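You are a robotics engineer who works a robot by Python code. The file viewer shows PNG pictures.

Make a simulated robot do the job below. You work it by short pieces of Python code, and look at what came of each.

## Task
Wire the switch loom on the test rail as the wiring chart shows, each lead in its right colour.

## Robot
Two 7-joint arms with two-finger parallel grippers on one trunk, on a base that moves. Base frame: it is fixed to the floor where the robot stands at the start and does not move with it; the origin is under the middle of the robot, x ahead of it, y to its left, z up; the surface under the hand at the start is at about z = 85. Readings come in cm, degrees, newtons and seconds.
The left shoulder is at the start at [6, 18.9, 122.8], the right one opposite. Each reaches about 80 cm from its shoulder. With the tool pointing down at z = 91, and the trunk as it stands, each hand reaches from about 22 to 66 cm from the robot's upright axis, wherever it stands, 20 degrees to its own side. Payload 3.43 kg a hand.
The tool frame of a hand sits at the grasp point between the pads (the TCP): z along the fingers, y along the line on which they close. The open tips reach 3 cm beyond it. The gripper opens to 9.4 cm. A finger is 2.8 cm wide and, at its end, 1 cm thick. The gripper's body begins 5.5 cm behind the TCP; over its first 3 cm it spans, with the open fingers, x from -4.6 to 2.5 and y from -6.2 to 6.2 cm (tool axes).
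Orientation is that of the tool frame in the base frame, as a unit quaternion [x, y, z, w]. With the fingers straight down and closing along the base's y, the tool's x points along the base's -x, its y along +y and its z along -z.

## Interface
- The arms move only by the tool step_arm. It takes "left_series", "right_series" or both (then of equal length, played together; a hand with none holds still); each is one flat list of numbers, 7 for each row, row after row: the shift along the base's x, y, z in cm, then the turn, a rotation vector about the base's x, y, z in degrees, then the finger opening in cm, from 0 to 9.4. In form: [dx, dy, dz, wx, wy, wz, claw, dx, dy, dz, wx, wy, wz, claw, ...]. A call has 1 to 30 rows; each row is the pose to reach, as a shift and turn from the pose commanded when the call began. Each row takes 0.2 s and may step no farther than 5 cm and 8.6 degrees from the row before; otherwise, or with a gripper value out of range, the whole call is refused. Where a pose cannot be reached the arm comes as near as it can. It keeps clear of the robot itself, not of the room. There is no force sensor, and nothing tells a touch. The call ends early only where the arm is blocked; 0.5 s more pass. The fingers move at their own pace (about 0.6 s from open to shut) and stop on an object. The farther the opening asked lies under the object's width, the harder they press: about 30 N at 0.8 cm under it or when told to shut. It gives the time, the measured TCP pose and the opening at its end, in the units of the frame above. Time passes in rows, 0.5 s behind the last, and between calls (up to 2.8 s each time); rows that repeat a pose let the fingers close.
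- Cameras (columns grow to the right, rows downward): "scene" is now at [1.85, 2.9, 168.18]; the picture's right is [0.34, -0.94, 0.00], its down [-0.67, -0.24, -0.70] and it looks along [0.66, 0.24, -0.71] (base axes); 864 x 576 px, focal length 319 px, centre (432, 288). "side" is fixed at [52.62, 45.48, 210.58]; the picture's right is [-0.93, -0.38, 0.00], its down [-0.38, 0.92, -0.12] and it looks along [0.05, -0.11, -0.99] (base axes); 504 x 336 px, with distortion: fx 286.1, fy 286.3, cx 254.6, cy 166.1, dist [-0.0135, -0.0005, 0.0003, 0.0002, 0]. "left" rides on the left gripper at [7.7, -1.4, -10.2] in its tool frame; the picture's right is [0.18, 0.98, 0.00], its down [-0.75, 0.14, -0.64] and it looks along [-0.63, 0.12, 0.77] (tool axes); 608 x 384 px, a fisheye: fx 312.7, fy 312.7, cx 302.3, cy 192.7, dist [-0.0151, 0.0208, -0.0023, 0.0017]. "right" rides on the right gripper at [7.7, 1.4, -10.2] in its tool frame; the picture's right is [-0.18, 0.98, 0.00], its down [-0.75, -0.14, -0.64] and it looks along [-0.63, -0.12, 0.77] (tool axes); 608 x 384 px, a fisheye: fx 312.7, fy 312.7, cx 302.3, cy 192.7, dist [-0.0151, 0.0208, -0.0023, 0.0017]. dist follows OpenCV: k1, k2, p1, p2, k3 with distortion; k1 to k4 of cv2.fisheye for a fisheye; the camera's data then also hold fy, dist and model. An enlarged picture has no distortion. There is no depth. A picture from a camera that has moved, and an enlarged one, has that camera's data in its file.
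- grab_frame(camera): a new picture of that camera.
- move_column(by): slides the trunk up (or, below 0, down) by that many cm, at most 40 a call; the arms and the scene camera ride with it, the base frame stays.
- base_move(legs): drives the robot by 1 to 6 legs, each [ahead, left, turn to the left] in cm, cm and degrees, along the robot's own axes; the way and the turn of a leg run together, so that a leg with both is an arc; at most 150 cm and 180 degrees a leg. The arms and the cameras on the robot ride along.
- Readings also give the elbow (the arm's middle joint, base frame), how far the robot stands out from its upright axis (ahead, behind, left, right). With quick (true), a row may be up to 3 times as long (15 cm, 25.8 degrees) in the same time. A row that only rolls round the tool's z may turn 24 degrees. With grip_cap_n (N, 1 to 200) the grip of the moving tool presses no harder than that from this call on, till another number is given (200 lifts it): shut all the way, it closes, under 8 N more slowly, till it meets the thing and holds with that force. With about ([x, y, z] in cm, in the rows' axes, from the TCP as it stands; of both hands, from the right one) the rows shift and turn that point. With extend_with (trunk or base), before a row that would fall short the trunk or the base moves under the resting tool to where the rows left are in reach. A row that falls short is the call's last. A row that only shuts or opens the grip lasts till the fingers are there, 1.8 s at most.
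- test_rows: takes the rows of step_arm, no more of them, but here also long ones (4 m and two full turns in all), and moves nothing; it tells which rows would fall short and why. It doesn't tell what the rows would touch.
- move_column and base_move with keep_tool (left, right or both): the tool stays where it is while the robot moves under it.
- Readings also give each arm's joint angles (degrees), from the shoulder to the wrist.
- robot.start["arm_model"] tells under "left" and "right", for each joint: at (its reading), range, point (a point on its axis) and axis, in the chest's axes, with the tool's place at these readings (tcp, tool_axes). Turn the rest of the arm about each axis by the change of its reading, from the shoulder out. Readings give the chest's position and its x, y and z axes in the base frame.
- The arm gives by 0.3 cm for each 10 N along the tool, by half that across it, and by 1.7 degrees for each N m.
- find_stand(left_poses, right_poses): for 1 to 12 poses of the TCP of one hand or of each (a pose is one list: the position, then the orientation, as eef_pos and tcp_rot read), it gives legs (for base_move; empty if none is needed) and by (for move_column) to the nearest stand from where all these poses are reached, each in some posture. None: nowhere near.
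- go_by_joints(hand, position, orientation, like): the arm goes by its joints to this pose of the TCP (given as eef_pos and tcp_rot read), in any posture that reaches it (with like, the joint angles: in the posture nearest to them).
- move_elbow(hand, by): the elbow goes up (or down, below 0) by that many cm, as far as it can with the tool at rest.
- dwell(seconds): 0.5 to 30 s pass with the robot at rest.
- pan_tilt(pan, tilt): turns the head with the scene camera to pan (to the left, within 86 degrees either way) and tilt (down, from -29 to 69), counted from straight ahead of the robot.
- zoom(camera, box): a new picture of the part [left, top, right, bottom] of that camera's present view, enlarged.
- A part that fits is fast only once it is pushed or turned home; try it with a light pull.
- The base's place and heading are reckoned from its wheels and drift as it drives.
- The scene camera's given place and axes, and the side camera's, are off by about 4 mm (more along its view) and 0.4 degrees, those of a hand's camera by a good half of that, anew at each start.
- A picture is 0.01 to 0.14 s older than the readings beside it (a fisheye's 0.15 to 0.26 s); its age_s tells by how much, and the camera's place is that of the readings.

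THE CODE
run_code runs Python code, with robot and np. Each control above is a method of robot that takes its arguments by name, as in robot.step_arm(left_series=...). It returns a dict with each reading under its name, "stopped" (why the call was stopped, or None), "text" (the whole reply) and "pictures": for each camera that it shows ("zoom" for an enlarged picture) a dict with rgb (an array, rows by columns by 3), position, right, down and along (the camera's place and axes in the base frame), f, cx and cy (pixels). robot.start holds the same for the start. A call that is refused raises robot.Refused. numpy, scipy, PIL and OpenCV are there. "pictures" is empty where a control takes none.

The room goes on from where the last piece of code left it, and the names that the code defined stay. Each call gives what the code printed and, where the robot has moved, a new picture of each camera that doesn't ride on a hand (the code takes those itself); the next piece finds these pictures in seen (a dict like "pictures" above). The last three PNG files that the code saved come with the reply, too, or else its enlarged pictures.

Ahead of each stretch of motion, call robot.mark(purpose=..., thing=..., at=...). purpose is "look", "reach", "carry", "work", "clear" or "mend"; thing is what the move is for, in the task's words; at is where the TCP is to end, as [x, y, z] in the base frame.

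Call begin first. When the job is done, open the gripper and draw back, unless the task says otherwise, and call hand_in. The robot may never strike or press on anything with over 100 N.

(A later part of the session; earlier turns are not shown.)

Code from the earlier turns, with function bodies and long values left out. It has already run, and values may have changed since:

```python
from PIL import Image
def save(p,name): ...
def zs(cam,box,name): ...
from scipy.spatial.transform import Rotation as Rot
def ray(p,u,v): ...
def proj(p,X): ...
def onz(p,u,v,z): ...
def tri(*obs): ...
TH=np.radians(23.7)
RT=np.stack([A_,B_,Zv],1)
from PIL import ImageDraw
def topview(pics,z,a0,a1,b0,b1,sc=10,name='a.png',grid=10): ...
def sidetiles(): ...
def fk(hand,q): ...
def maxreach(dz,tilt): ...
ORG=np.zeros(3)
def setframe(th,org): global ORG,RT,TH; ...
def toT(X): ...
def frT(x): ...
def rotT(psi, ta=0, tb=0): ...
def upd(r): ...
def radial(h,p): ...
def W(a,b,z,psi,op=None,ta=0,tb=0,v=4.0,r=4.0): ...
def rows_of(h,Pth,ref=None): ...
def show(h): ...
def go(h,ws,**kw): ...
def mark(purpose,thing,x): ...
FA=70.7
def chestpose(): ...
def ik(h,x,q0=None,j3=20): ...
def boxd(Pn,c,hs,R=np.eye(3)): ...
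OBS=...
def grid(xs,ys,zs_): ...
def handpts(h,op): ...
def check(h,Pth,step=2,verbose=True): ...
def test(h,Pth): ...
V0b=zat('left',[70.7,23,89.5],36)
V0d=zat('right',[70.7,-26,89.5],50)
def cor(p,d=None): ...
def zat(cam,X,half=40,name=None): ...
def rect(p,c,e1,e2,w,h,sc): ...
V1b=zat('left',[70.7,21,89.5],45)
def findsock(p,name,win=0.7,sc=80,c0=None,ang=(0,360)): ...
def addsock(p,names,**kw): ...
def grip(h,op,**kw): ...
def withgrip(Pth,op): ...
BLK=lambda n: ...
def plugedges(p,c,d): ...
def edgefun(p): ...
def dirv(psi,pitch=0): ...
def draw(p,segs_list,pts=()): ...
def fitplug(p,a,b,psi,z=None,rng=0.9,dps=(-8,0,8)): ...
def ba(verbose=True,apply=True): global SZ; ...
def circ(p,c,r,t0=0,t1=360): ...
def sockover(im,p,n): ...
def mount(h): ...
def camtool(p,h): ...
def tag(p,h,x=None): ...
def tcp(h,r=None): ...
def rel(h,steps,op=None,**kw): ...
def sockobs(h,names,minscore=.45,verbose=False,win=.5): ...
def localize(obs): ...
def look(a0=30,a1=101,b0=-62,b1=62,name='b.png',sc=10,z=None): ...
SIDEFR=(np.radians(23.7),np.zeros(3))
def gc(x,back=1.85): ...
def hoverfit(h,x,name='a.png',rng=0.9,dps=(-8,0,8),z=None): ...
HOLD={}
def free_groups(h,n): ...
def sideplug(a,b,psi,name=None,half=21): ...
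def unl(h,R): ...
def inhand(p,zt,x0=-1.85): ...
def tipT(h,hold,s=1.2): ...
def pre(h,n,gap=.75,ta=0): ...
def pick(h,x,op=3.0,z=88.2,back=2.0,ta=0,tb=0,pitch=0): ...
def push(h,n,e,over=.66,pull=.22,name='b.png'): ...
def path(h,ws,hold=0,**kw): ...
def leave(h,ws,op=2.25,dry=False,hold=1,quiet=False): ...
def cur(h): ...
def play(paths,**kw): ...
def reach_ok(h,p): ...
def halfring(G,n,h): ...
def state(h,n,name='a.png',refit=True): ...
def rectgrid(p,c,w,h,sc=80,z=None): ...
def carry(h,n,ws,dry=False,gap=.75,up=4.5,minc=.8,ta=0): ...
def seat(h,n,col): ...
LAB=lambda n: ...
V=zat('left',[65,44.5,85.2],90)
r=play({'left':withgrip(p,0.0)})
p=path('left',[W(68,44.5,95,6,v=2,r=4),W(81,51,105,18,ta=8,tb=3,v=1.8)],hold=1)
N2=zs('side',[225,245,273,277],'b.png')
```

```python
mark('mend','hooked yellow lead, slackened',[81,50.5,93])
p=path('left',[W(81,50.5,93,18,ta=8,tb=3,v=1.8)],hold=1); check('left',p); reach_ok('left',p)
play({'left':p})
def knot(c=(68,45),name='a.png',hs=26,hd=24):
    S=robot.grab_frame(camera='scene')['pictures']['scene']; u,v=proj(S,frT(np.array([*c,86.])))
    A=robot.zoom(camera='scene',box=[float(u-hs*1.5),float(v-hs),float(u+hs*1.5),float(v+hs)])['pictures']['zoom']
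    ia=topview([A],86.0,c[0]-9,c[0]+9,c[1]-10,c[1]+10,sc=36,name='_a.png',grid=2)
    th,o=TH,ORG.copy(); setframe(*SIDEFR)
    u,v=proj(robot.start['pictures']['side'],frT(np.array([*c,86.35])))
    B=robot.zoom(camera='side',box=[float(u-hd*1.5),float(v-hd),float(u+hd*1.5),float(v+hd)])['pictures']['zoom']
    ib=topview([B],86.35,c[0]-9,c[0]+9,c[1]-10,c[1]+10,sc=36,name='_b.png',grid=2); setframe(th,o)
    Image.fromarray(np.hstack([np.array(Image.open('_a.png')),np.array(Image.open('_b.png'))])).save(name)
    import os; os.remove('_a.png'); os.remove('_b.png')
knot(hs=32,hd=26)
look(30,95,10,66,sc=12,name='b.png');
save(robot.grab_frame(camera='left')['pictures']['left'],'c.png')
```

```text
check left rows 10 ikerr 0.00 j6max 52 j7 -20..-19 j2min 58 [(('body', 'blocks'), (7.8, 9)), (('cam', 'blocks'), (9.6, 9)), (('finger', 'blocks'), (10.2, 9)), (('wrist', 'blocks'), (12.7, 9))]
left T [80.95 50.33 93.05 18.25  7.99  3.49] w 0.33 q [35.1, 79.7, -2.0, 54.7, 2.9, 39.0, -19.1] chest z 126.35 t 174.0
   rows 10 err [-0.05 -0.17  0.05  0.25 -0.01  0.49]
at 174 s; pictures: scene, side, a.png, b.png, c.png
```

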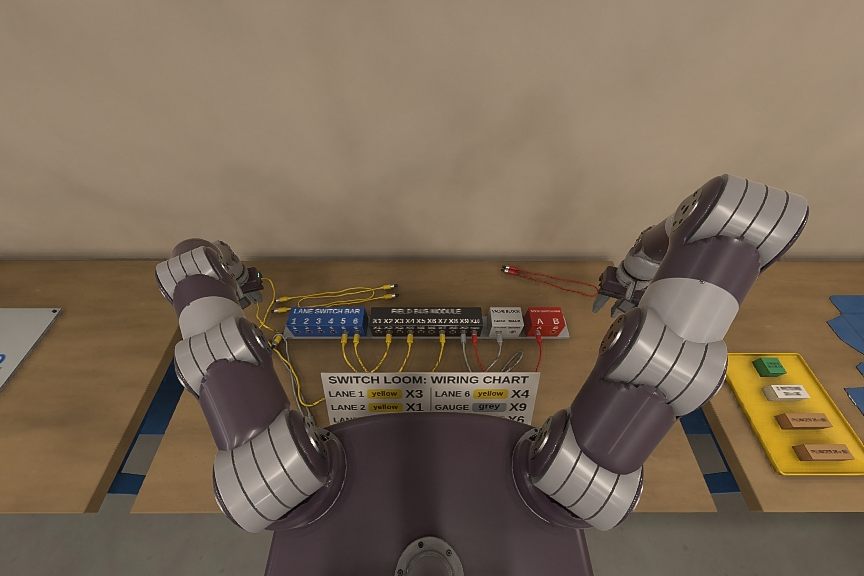

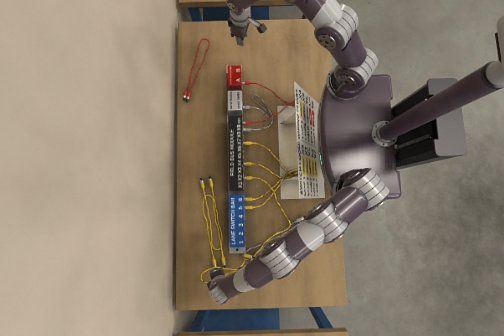

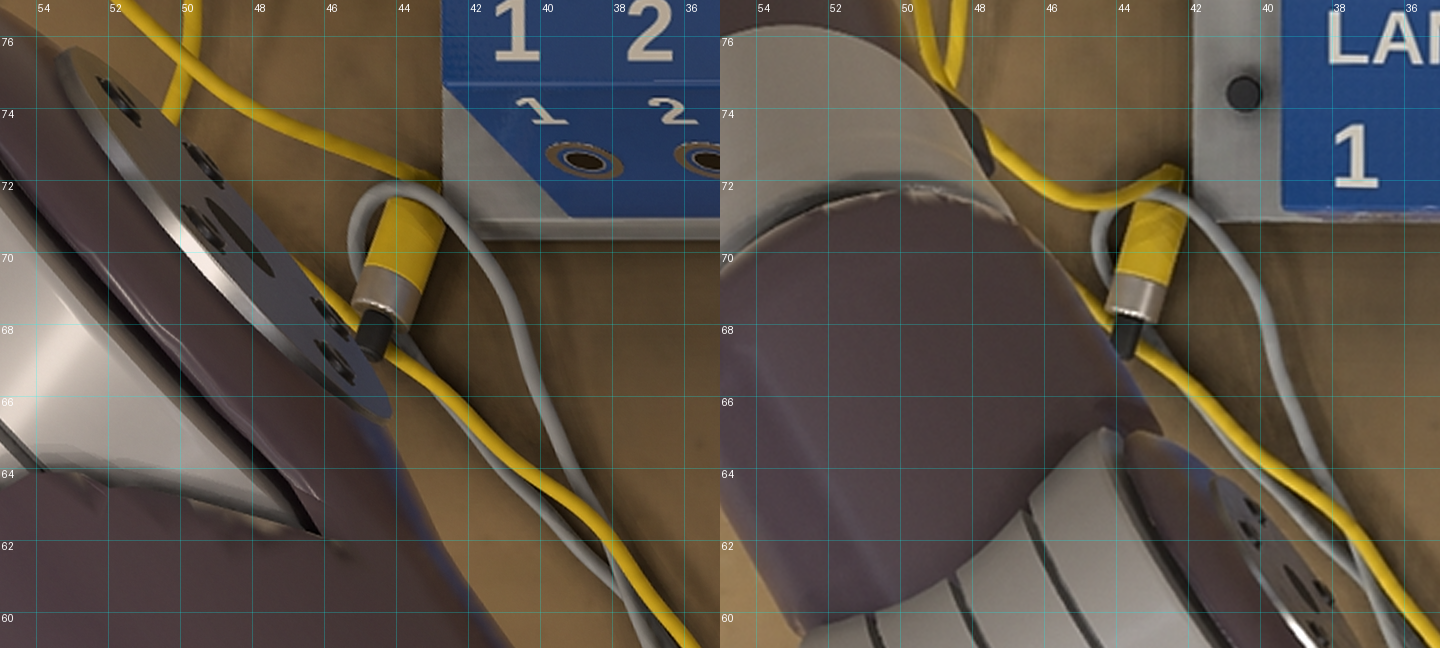

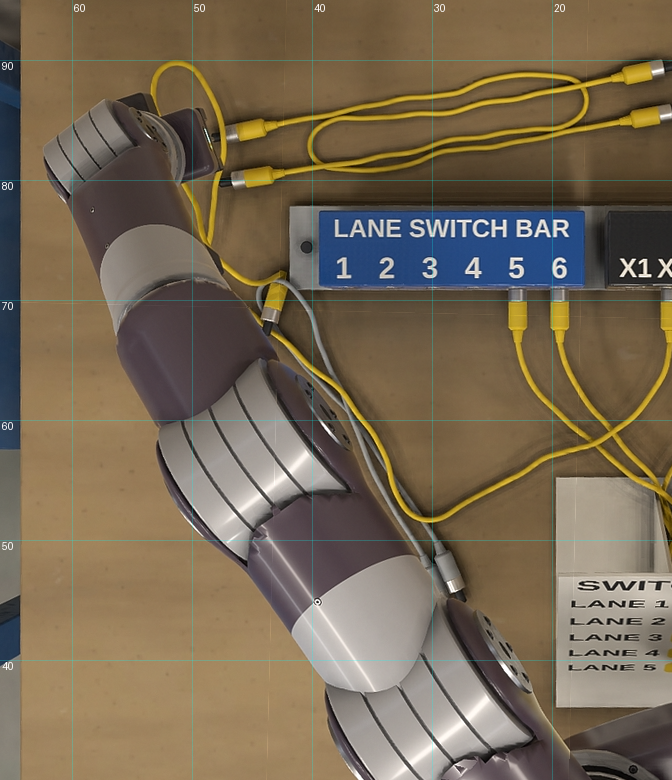

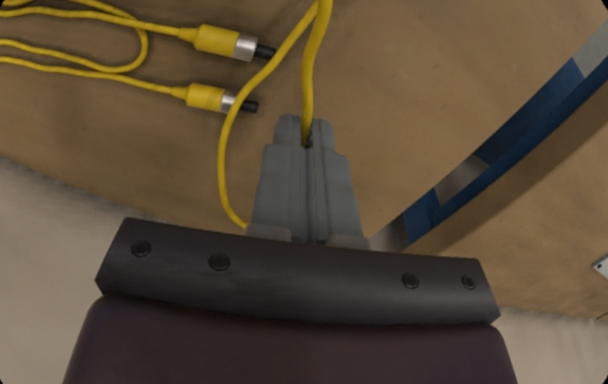

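```python
mark('mend','grey bend, to be lifted off the yellow plug',[67,39.5,88.2])
p=path('left',[W(81,51,89.5,18,ta=8,tb=3,v=1.8)]); p=withgrip(p,2.0)
p2=path('left',[W(80,51,97,16,ta=6,tb=2,v=2.5,r=3,op=2.0),W(68,42,100,12,r=4),W(67,39.8,95.5,12,v=2.5)],start=p[-1][:6],op0=2.0,hold=1)
p=np.vstack([p,p2]); check('left',p); reach_ok('left',p)
play({'left':p})
V=zat('left',[67,45,85.5],110)
Image.fromarray(np.hstack([rectgrid(V,[67,45],18,16,sc=38,z=85.6),V['rgb']])).save('a.png')
save(robot.grab_frame(camera='left')['pictures']['left'],'b.png')
look(30,95,10,66,sc=12,name='c.png');
```

```text
check left rows 16 ikerr 0.00 j6max 48 j7 -23..-19 j2min 44 [(('finger', 'blocks'), (1.7, 12)), (('body', 'blocks'), (6.8, 2)), (('cam', 'blocks'), (7.5, 2)), (('bump', 'blocks'), (9.6, 15))]
left T [67.   39.88 95.61 11.86 -0.   -0.19] w 2.05 q [33.6, 50.0, 13.3, 98.0, 0.7, 18.6, -22.7] chest z 126.56 t 177.6
   rows 16 err [ 0.    0.08  0.11 -0.14 -0.   -0.19]
at 178 s; pictures: scene, side, a.png, b.png, c.png
```

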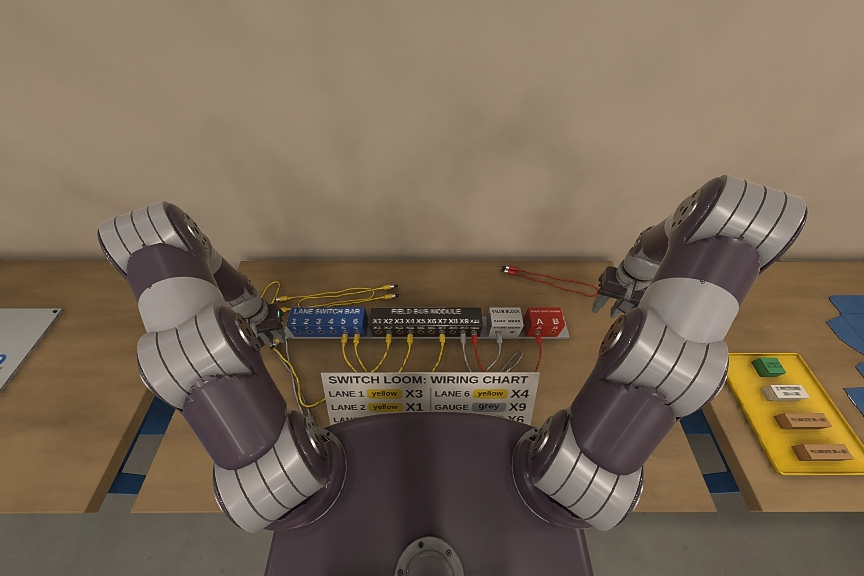

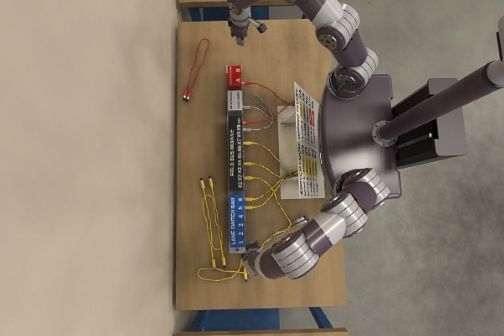

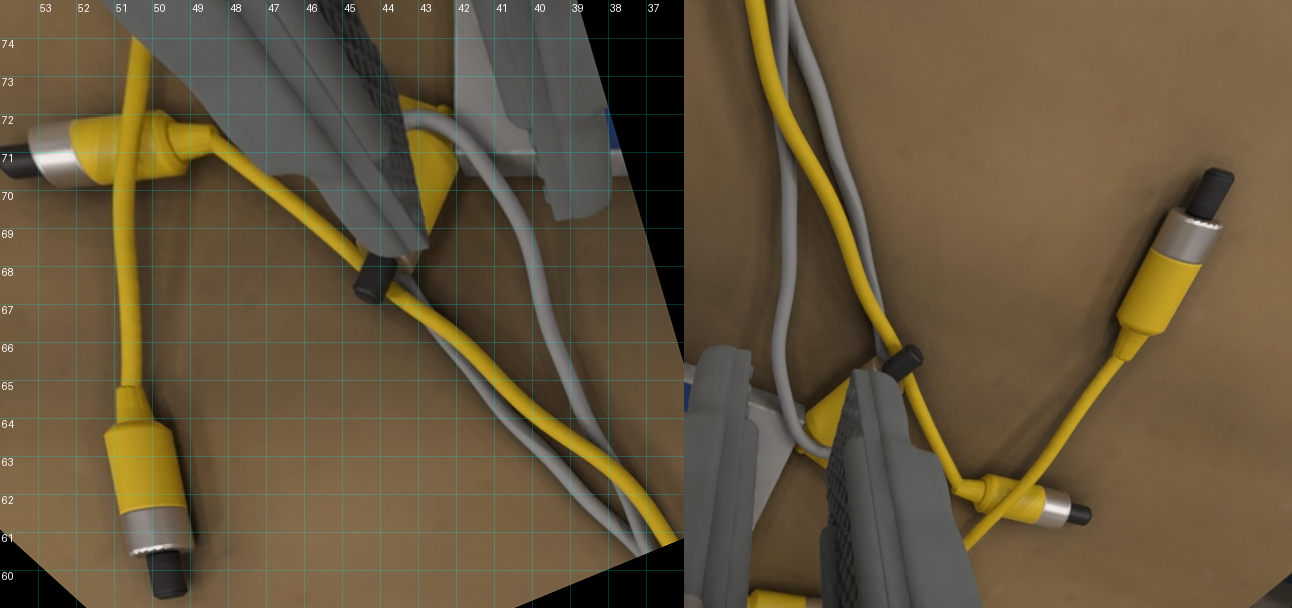

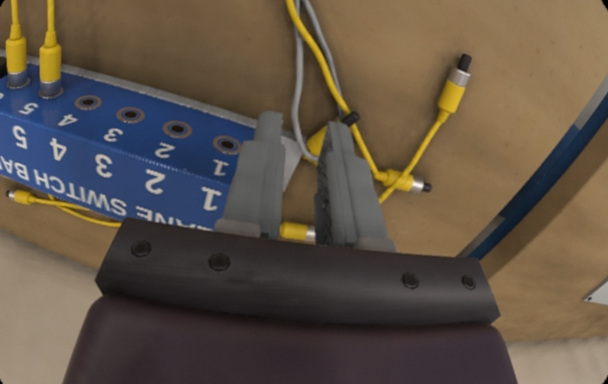

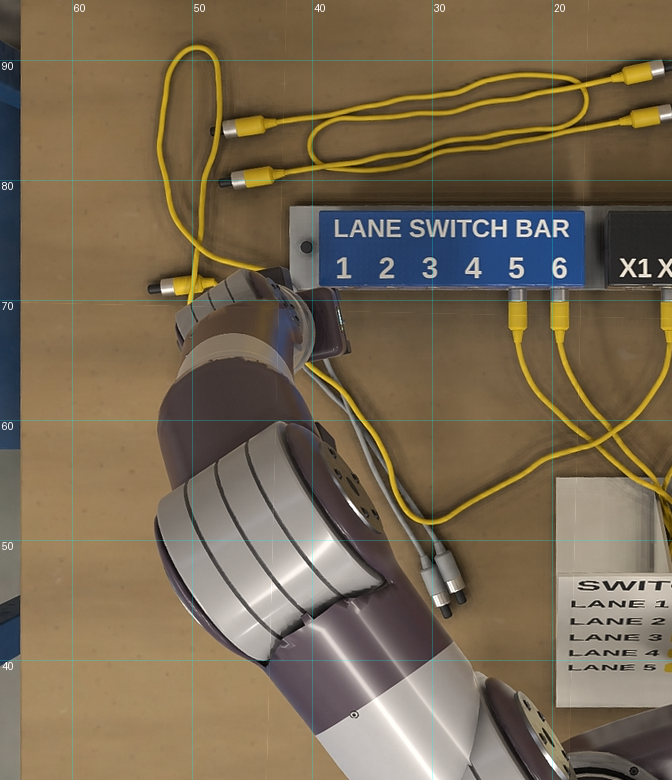

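```python
p=path('left',[W(67,39.7,91,13,v=2.5,r=2),W(67,39.7,88.15,13,v=1.4)],hold=1)
r=play({'left':withgrip(p,0.0)})
assert .15<r['left_gripper_width']<.6
mark('mend','grey bend, lifted off the yellow plug',[61,35.5,93])
p=path('left',[W(66.7,39.9,91.8,13,v=1.3,r=1.5),W(62.5,39.3,93,13,v=1.5,r=2),W(61,35.5,92.5,10,v=1.5)],hold=1); check('left',p); reach_ok('left',p)
play({'left':p})
save(robot.grab_frame(camera='left')['pictures']['left'],'b.png')
knot((66,41),hs=32,hd=26)
look(30,95,10,66,sc=12,name='c.png');
```

```text
left T [67.12 39.81 88.23 13.07 -0.21  0.  ] w 0.33 q [33.2, 61.5, 15.3, 89.6, -0.2, 13.8, -20.1] chest z 126.56 t 179.6
   rows 8 err [ 0.12  0.11  0.08  0.07 -0.21  0.01]
check left rows 11 ikerr 0.00 j6max 15 j7 -24..-20 j2min 48 [(('body', 'blocks'), (1.2, 0)), (('finger', 'blocks'), (1.9, 0)), (('bump', 'blocks'), (3.2, 0)), (('wrist', 'blocks'), (5.3, 0))]
left T [60.83 35.35 92.46  9.82  0.15  0.07] w 0.33 q [32.8, 46.4, 22.7, 108.5, 1.8, 2.1, -24.9] chest z 126.56 t 182.5
   rows 11 err [-0.17 -0.15 -0.04 -0.18  0.15  0.07]
at 183 s; pictures: scene, side, b.png, a.png, c.png
```

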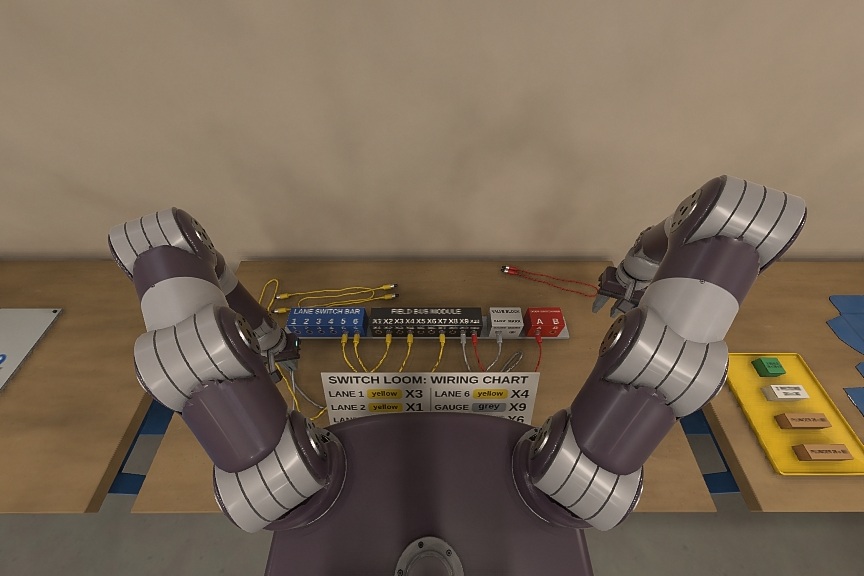

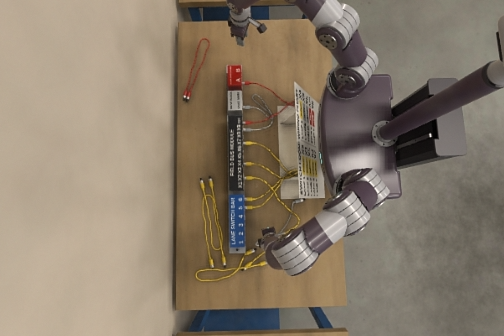

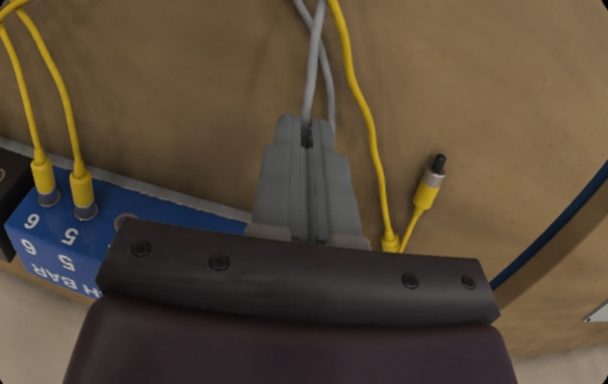

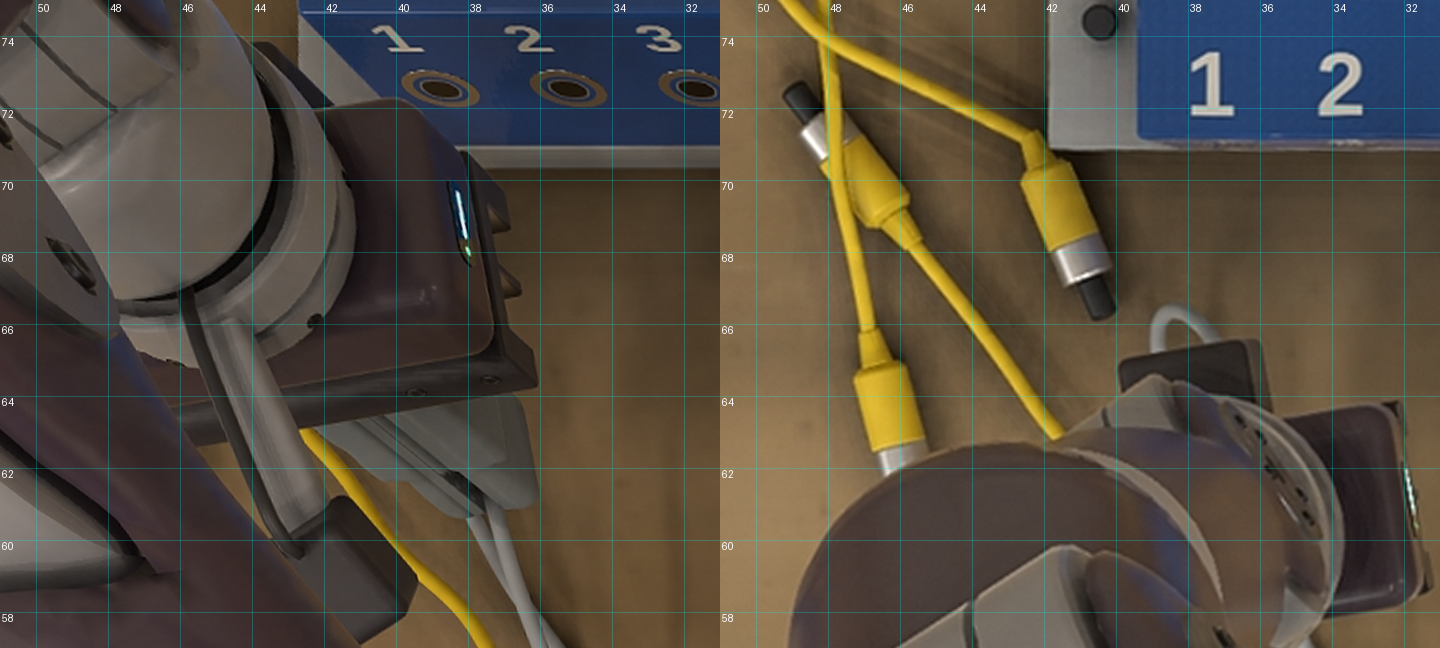

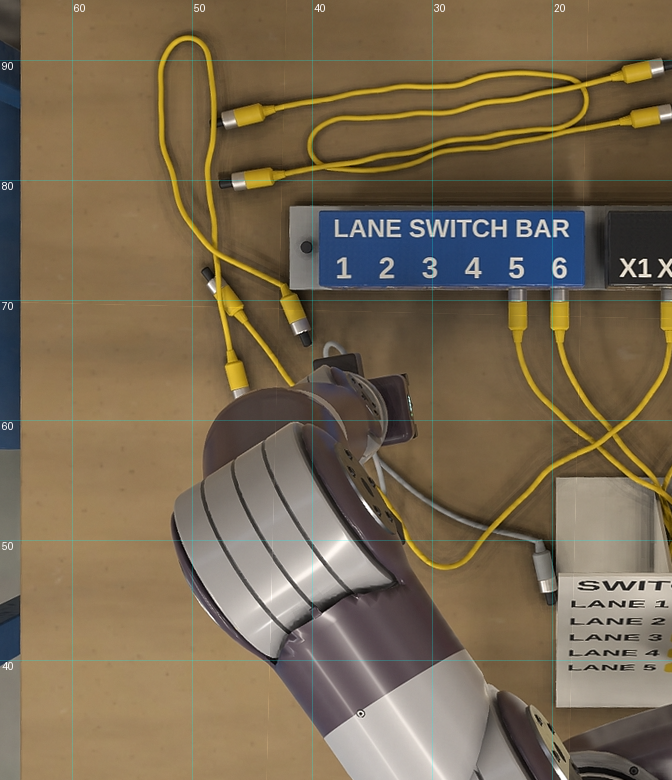

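```python
mark('reach','freed yellow lead, first plug',[68.8,41.5,88.2])
p=path('left',[W(61,35.5,88.9,10,v=1.8)]); p=withgrip(p,2.0)
p2=path('left',[W(61.5,36,96,12,v=2.5,r=3,op=2.0),W(66,43,101,120,r=4,op=2.6),W(68.3,42.2,97,192,v=2.5)],start=p[-1][:6],op0=2.0,hold=1)
print(len(p),len(p2)); check('left',p2); reach_ok('left',np.vstack([p,p2]))
play({'left':p}); play({'left':path('left',[W(61.5,36,96,12,v=2.5,r=3,op=2.0),W(66,43,101,120,r=4,op=2.6),W(68.3,42.2,97,192,v=2.5)],hold=1)})
x=hoverfit('left',[67.3,40.9,203])
V=zat('left',[68,42,85.5],90)
Image.fromarray(np.hstack([rectgrid(V,[69,43],14,12,sc=50,z=85.75),V['rgb'][:600]])).save('b.png')
look(30,95,10,66,sc=12,name='c.png');
```

```text
4 28
check left rows 28 ikerr 0.00 j6max 26 j7 -29..157 j2min 40 [(('finger', 'blocks'), (1.7, 26)), (('bump', 'blocks'), (5.5, 0)), (('body', 'blocks'), (6.5, 0)), (('wrist', 'blocks'), (9.4, 0))]
Traceback (most recent call last):
  File "code74", line 5, in <module>
    print(len(p),len(p2)); check('left',p2); reach_ok('left',np.vstack([p,p2]))
                                             ~~~~~~~~^^^^^^^^^^^^^^^^^^^^^^^^^^
  File "code57", line 19, in reach_ok
    t=robot.test_rows(**{h+'_series':rows_of(h,Q)})['text']; assert 'every row' in t,t
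                                                                    ^^^^^^^^^^^^^^^^
AssertionError: left hand would fall short: row 28, 29, 30 (row 28: joint 7 at its end (1 is at the shoulder); short by 0.1 cm and 29.0 degrees; another posture of the arm reaches the last pose; with extend_with the robot looks for a place from which the rows are in reach)
at 183 s; pictures: scene, side
```

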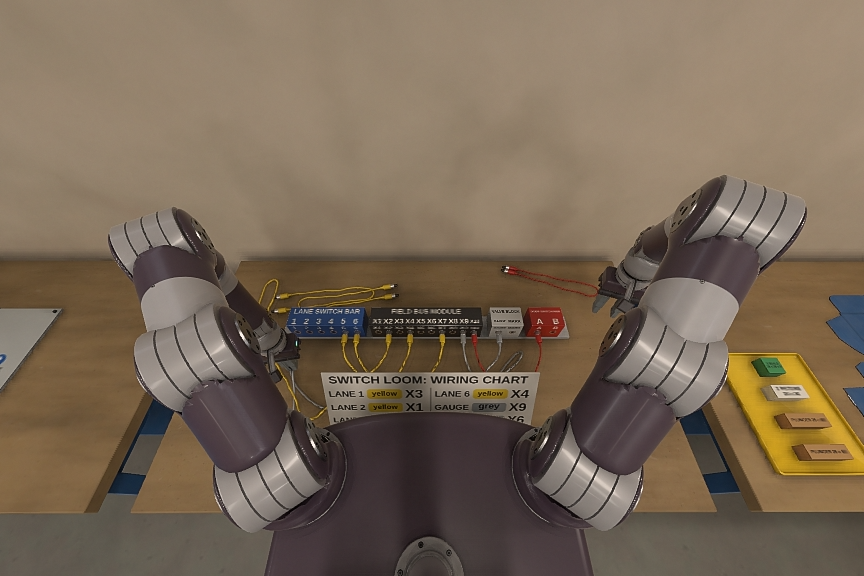

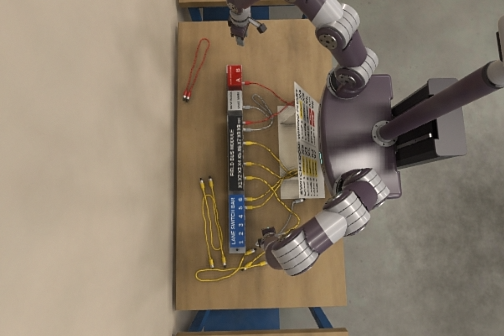

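```python
def rows_of(h,Pth,ref=None):
    ref=cur(h) if ref is None else ref; Rr=rotT(*ref[3:6]); out=[]; wp=np.zeros(3)
    for x in Pth:
        dp=RT@(x[:3]-ref[:3]); w=RT@Rot.from_matrix(rotT(*x[3:6])@Rr.T).as_rotvec(degrees=True); n=np.linalg.norm(w)
        if n>60:
            w2=w-360*w/n
            if np.linalg.norm(w2-wp)<np.linalg.norm(w-wp): w=w2
        wp=w; out+=[*dp,*w,float(np.clip(x[6],0,9.4))]
    return [round(float(v),4) for v in out]
test('left',np.vstack([p,p2]))
reach_ok('left',np.vstack([p,p2]))
play({'left':np.vstack([p,p2])})
x=hoverfit('left',[67.3,40.9,203])
V=zat('left',[68,42,85.5],90)
Image.fromarray(np.hstack([rectgrid(V,[69,43],14,12,sc=50,z=85.75),V['rgb'][:600]])).save('b.png')
look(30,95,10,66,sc=12,name='c.png');
```

```text
every row is in reach
left T [ 68.27  42.21  96.96 192.16  -0.39   0.05] w 2.56 q [35.0, 49.7, 14.1, 91.5, -0.5, 24.8, 157.4] chest z 126.56 t 189.5
   rows 32 err [-0.03  0.01 -0.04  0.16 -0.39  0.05]
plug front [ 67.26  40.87 203.49] score 0.71
at 190 s; pictures: scene, side, a.png, b.png, c.png
```

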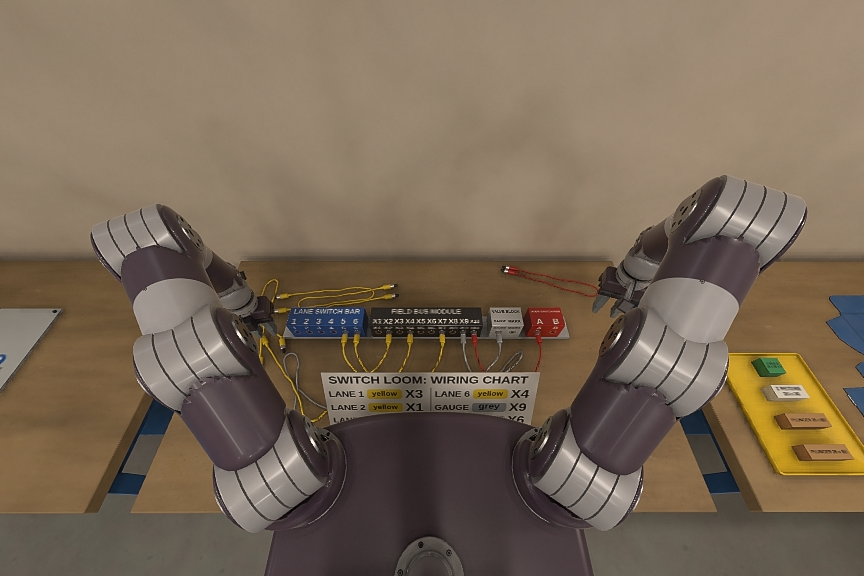

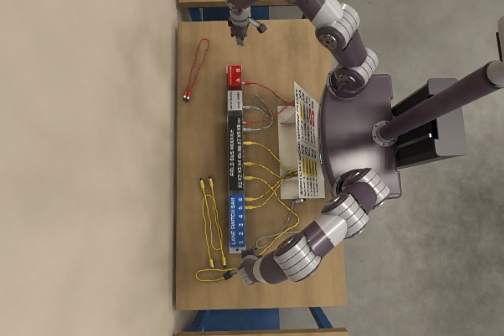

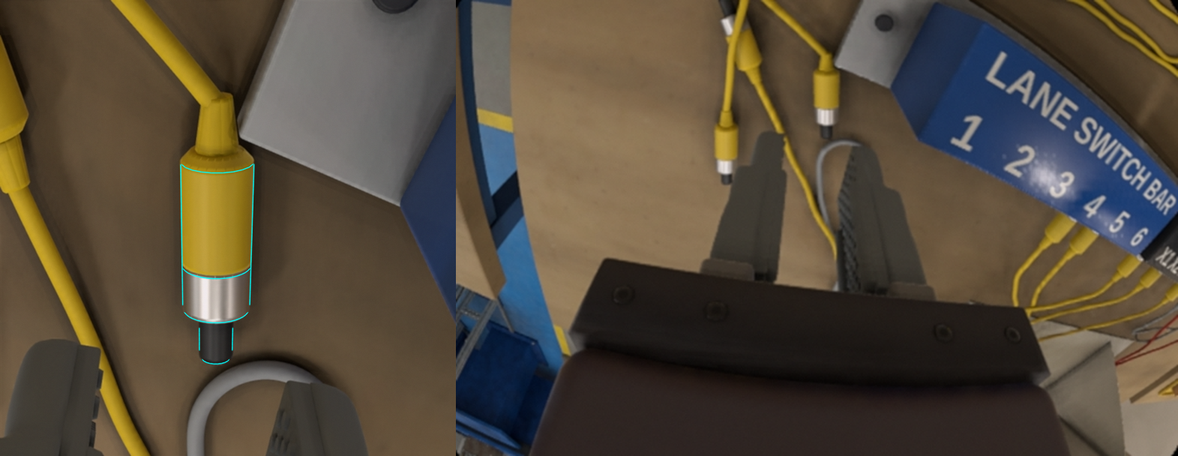

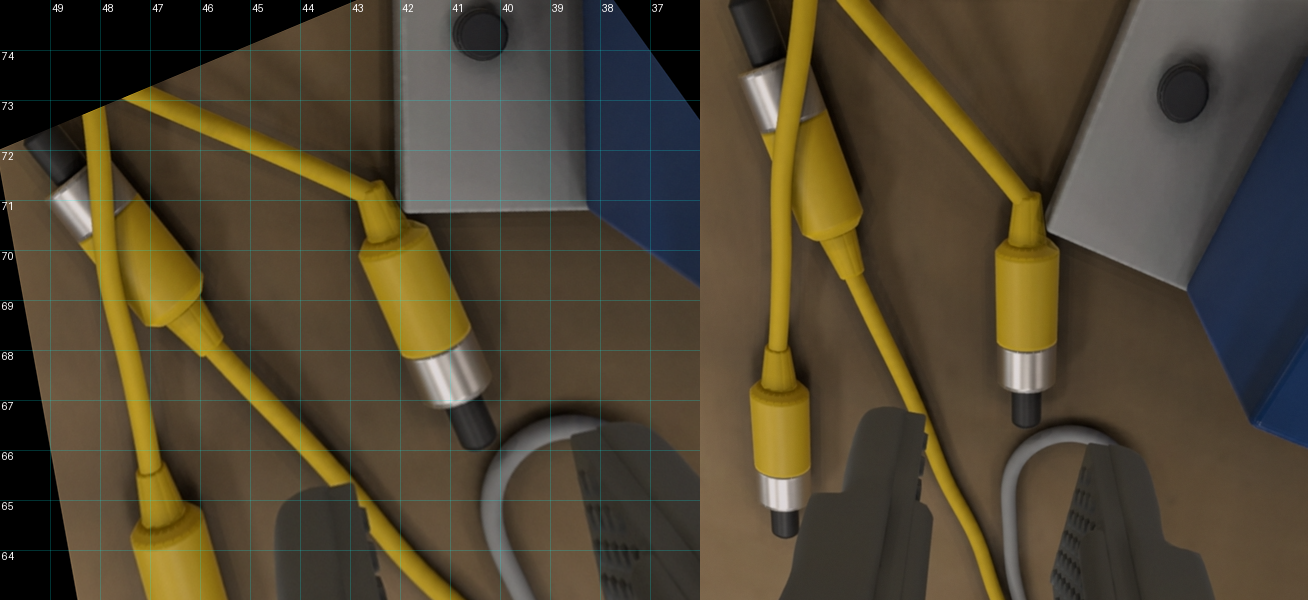

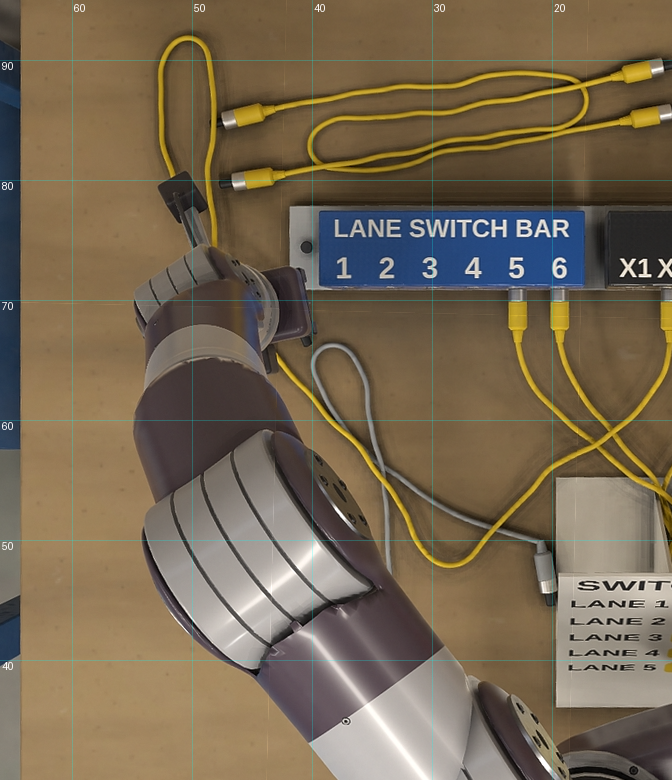

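```python
im=np.hstack([rect(p_,[FA,b_,91.5],[0,-1,0],[0,0,-1],6,7,70) for p_,b_ in ((V0b,22.5),(V1b,21),(V0d,-23))])
im=Image.fromarray(im); d=ImageDraw.Draw(im,'RGBA')
for z in np.arange(88.5,95,.5): y=(95-z)*70; d.line([0,y,1260,y],fill=(0,255,255,60)); d.text((2,y),'%g'%z)
im.save('a.png')
```

```text
at 190 s; pictures: a.png
```

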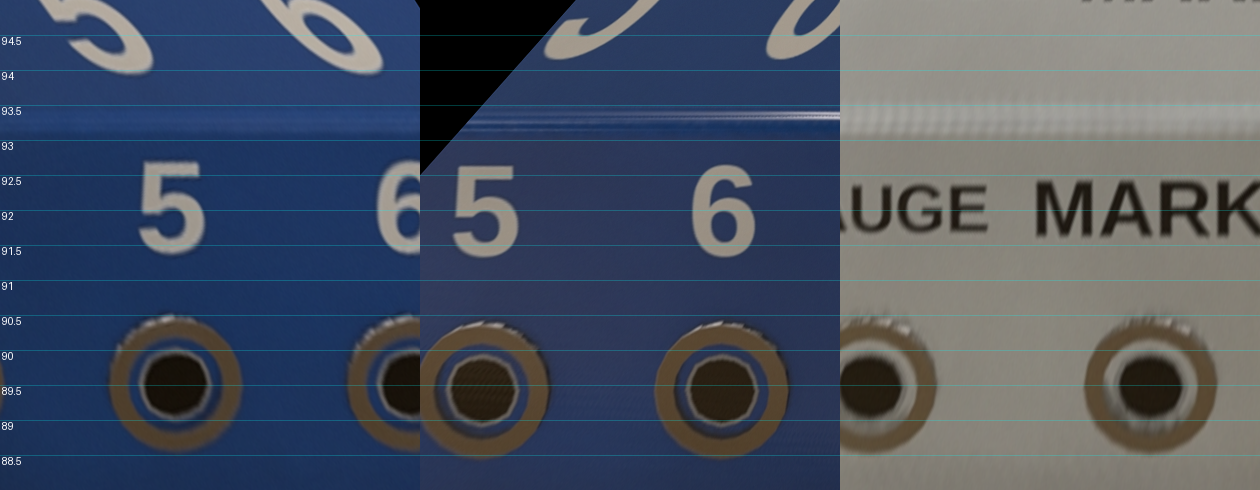

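```python
OBS['blocks']=(np.array([73.7,.25,89.3]),np.array([3.0,38.05,4.0]),np.eye(3))
g=gc(x,1.62)+[0,.05]; xg=np.r_[g+1.62*dirv(193)[:2],193]
check('left',np.array([[*g,88.25,193,0,-3,2.5]]))
mark('reach','freed yellow lead, first plug',[*g,88.2])
im=pick('left',xg,op=2.5,back=1.62,tb=-3,z=88.27); save({'rgb':im},'c.png')
assert HOLD['left'][0]<-1.42
c=cur('left')
mark('carry','yellow lead to LANE 2',pre('left','L2'))
carry('left','L2',[W(c[0]-1,c[1]+.3,96,c[3]-6,v=2.5,r=3,tb=-2),W(62,39,104,100,v=3,r=5),W(65,33.5,101,8,v=3,r=3)])
seat('left','L2','yellow')
look(30,95,10,66,sc=12,name='c.png');
```

```text
check left rows 1 ikerr 0.00 j6max 22 j7 152..152 j2min 62 [(('finger', 'blocks'), (0.7, 0)), (('body', 'blocks'), (0.7, 0)), (('wrist', 'blocks'), (4.9, 0)), (('bump', 'blocks'), (6.0, 0))]
left T [ 68.73  41.98  88.22 193.21   0.07  -2.33] w 1.39 q [35.3, 64.4, 14.0, 82.0, 5.8, 20.9, 152.2] chest z 126.47 t 192.0
   rows 9 err [-0.02  0.3  -0.05  0.21  0.06  0.68]
in hand x -1.793 y 0.048 z 2.40 score 0.55
check left rows 30 ikerr 0.00 j6max 25 j7 -25..148 j2min 31 [(('finger', 'blocks'), (2.3, 28)), (('body', 'blocks'), (4.3, 29)), (('bump', 'blocks'), (6.1, 29)), (('wrist', 'blocks'), (8.0, 29))]
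left T [66.94 32.9  91.92 -0.12  0.03  0.42] w 1.38 q [24.0, 49.9, 23.7, 96.7, -2.3, 9.3, -22.0] chest z 127.22 t 199.6
   rows 32 err [-0.02 -0.22  0.03 -0.12  0.03  0.42]
in hand x -1.791 y 0.050 z 2.40 score 0.48
half ring [ 0.05 -0.15] score 0.73 from the others [ 0.01 -0.18]
['L3', 'L4'] shift [ 0.12 -0.03  0.03] rms 1.1 | tip-socket [-0.65 -0.23  0.06] D -0.60 ang [-0.12  0.03  0.42]
left T [68.79 33.04 91.87 -0.08  0.06  0.58] w 1.38 q [23.2, 51.7, 22.1, 93.4, -1.9, 12.3, -21.6] chest z 127.26 t 201.5
['L3', 'L4'] shift [0.09 0.06 0.03] rms 0.1 | tip-socket [1.17 0.   0.01] D 1.18 ang [-0.08  0.06  0.58]
SEATED
at 202 s; pictures: scene, side, a.png, b.png, c.png
```

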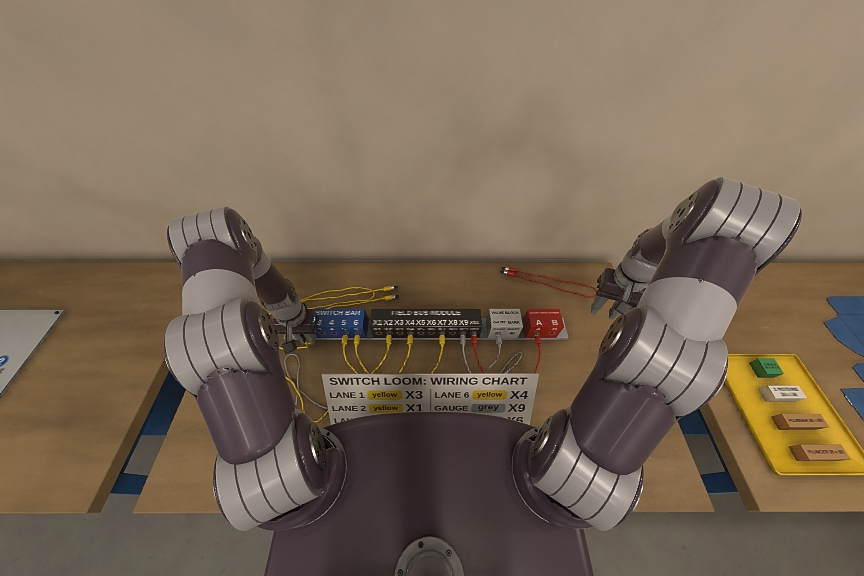

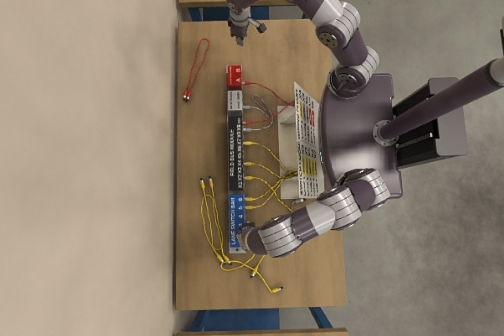

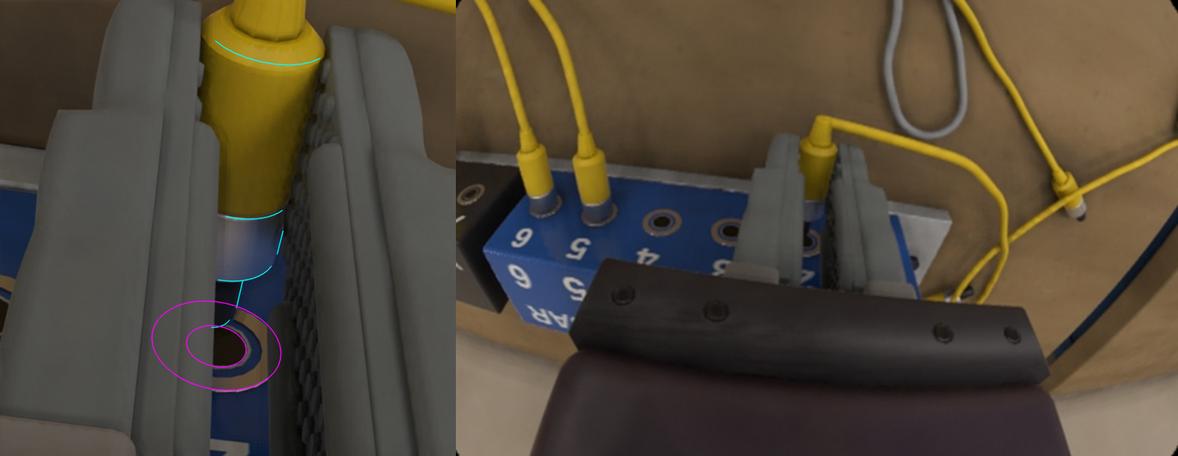

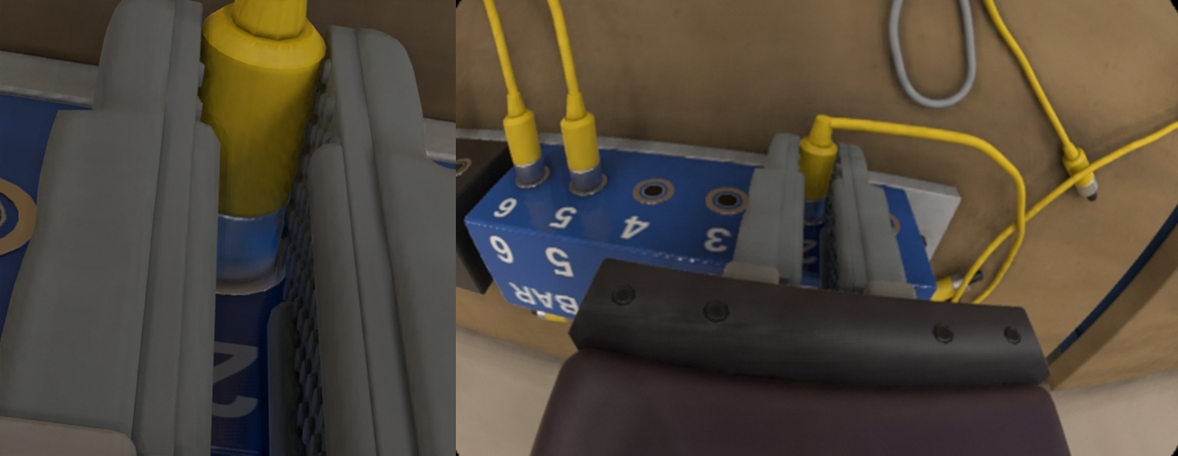

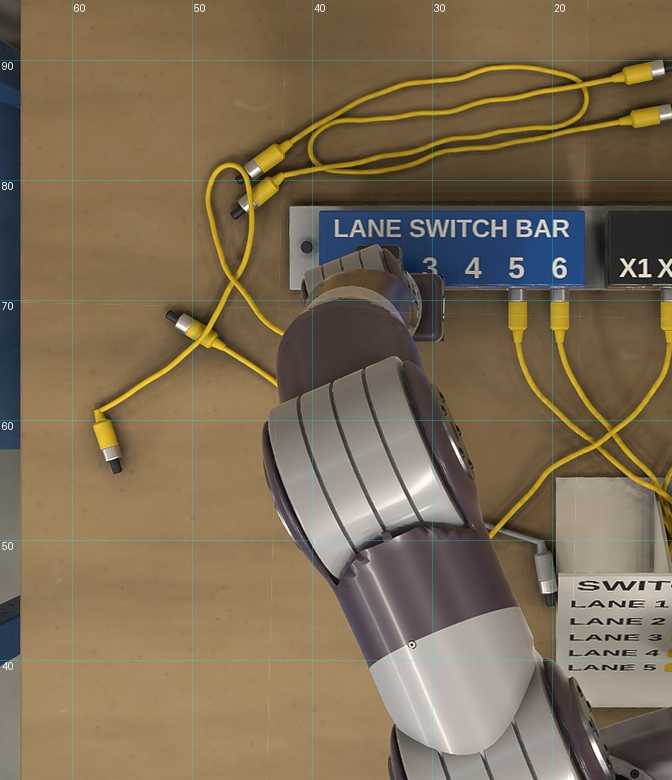

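```python
def leave(h,ws,op=2.25,dry=False,hold=1,quiet=False):
    c=cur(h); first=np.r_[c,op]
    p=path(h,[W(c[0]-.1,c[1],c[2]+5.5,c[3],op=op,ta=c[4],tb=c[5],v=2.5,r=2.5)]+ws,op0=op,hold=hold); p=np.vstack([first,p])
    if quiet: return p
    d,e=check(h,p[3:]); reach_ok(h,p)
    if dry: return p
    assert d>0.8,(d,e)
    return play({h:p})
x=[56.7,56.8,198]; g=gc(x,2)
mark('reach','yellow lead, second plug',[*g,88.2])
leave('left',[W(64,47,102,100,op=3.2,r=6),W(g[0]+.5,g[1]-.5,99,188,r=3),W(*g,94.5,x[2],v=2.5)])
x=hoverfit('left',x)
look(30,95,0,66,sc=12,name='c.png');
```

```text
check left rows 28 ikerr 0.00 j6max 34 j7 -18..140 j2min 41 [(('finger', 'blocks'), (1.2, 0)), (('body', 'blocks'), (9.4, 0)), (('bump', 'blocks'), (11.5, 0)), (('cam', 'chart'), (12.0, 2))]
left T [ 58.48  57.41  94.44 197.75   0.08  -0.2 ] w 3.2 q [57.9, 58.9, 15.1, 75.0, 0.4, 31.1, 139.4] chest z 127.24 t 208.7
   rows 31 err [-0.12 -0.   -0.06 -0.25  0.08 -0.2 ]
plug front [ 56.68  56.73 198.15] score 0.70
at 209 s; pictures: scene, side, a.png, c.png
```

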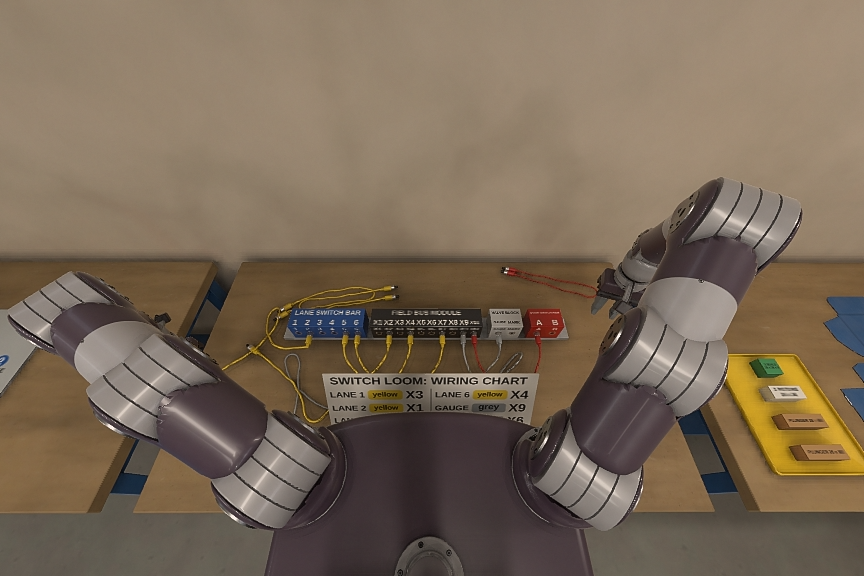

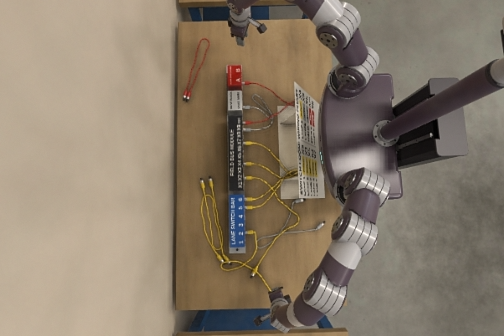

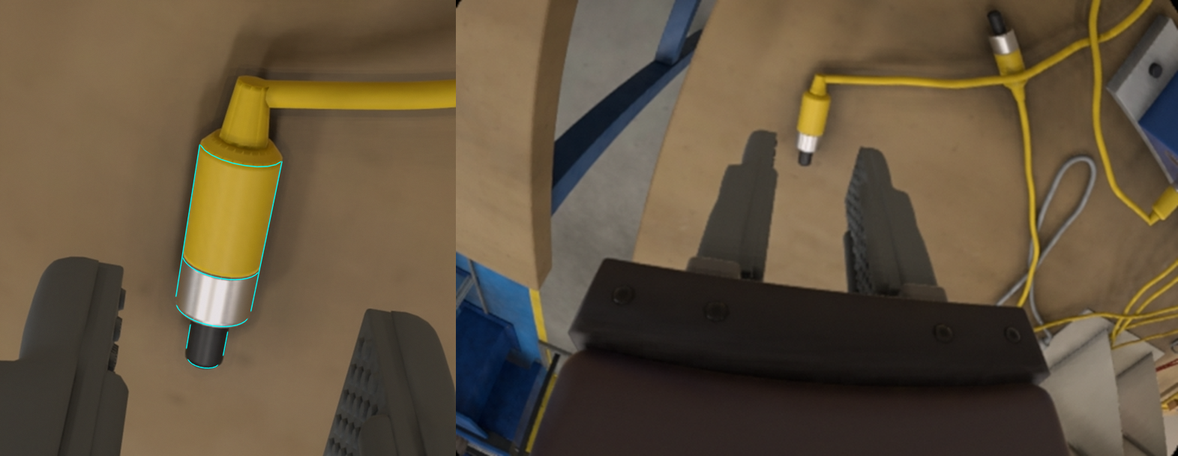

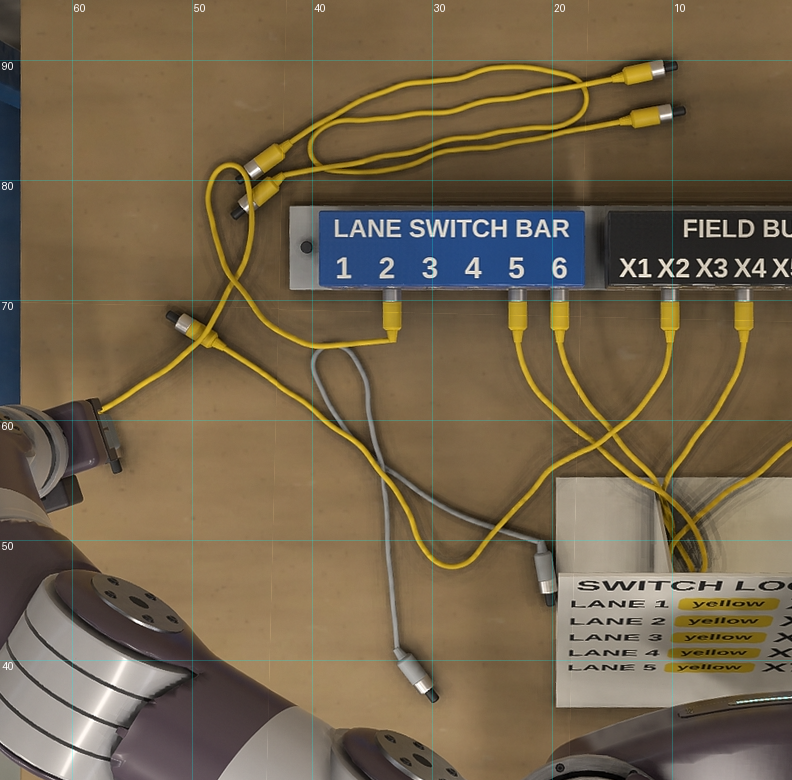

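```python
mark('reach','yellow lead, second plug',[*gc(x,2),88.2])
im=pick('left',x,op=2.8,back=1.9)
c=cur('left')
mark('carry','yellow lead to X1',pre('left','X1'))
carry('left','X1',[W(c[0],c[1]-1,98,c[3]-12,v=2.8,r=4),W(54,48,114,125,v=3.2,r=7),W(58,28,111,45,v=3.2,r=6),W(65.3,14.5,101,4,v=3,r=3)])
seat('left','X1','yellow')
look(30,95,0,66,sc=12,name='c.png');
```

```text
left T [ 58.32  57.35  88.15 198.33  -0.09   0.11] w 1.37 q [57.8, 68.7, 15.6, 68.1, -0.3, 27.4, 140.6] chest z 127.24 t 210.6
   rows 8 err [-0.16  0.04 -0.05  0.18 -0.09  0.12]
in hand x -1.967 y 0.040 z 2.39 score 0.53
check left rows 32 ikerr 0.00 j6max 36 j7 7..133 j2min 9 [(('finger', 'blocks'), (2.5, 30)), (('cam', 'chart'), (2.7, 24)), (('body', 'blocks'), (4.3, 31)), (('cam', 'gus1'), (4.8, 30))]
left T [66.92 13.47 91.87 -0.02 -0.11  0.12] w 1.37 q [-7.5, 44.0, 34.1, 96.3, -1.3, 5.6, 8.6] chest z 127.74 t 219.0
   rows 34 err [ 0.14 -0.06 -0.02 -0.02 -0.11  0.12]
in hand x -1.943 y 0.068 z 2.39 score 0.54
half ring [-0.05 -0.06] score 0.86 from the others [-0.06 -0.08]
['L3', 'L4', 'X3', 'X5', 'X6'] shift [0.03 0.06 0.05] rms 0.4 | tip-socket [-0.61  0.03  0.02] D -0.59 ang [-0.02 -0.11  0.12]
left T [68.7  13.42 91.94  0.09 -0.14  0.24] w 1.37 q [-7.2, 45.7, 32.3, 93.2, -1.2, 8.8, 8.3] chest z 127.74 t 220.7
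['L3', 'L4', 'X3', 'X5', 'X6'] shift [ 0.08  0.1  -0.09] rms 0.4 | tip-socket [ 1.22  0.03 -0.05] D 1.18 ang [ 0.09 -0.14  0.24]
SEATED
at 221 s; pictures: scene, side, a.png, b.png, c.png
```

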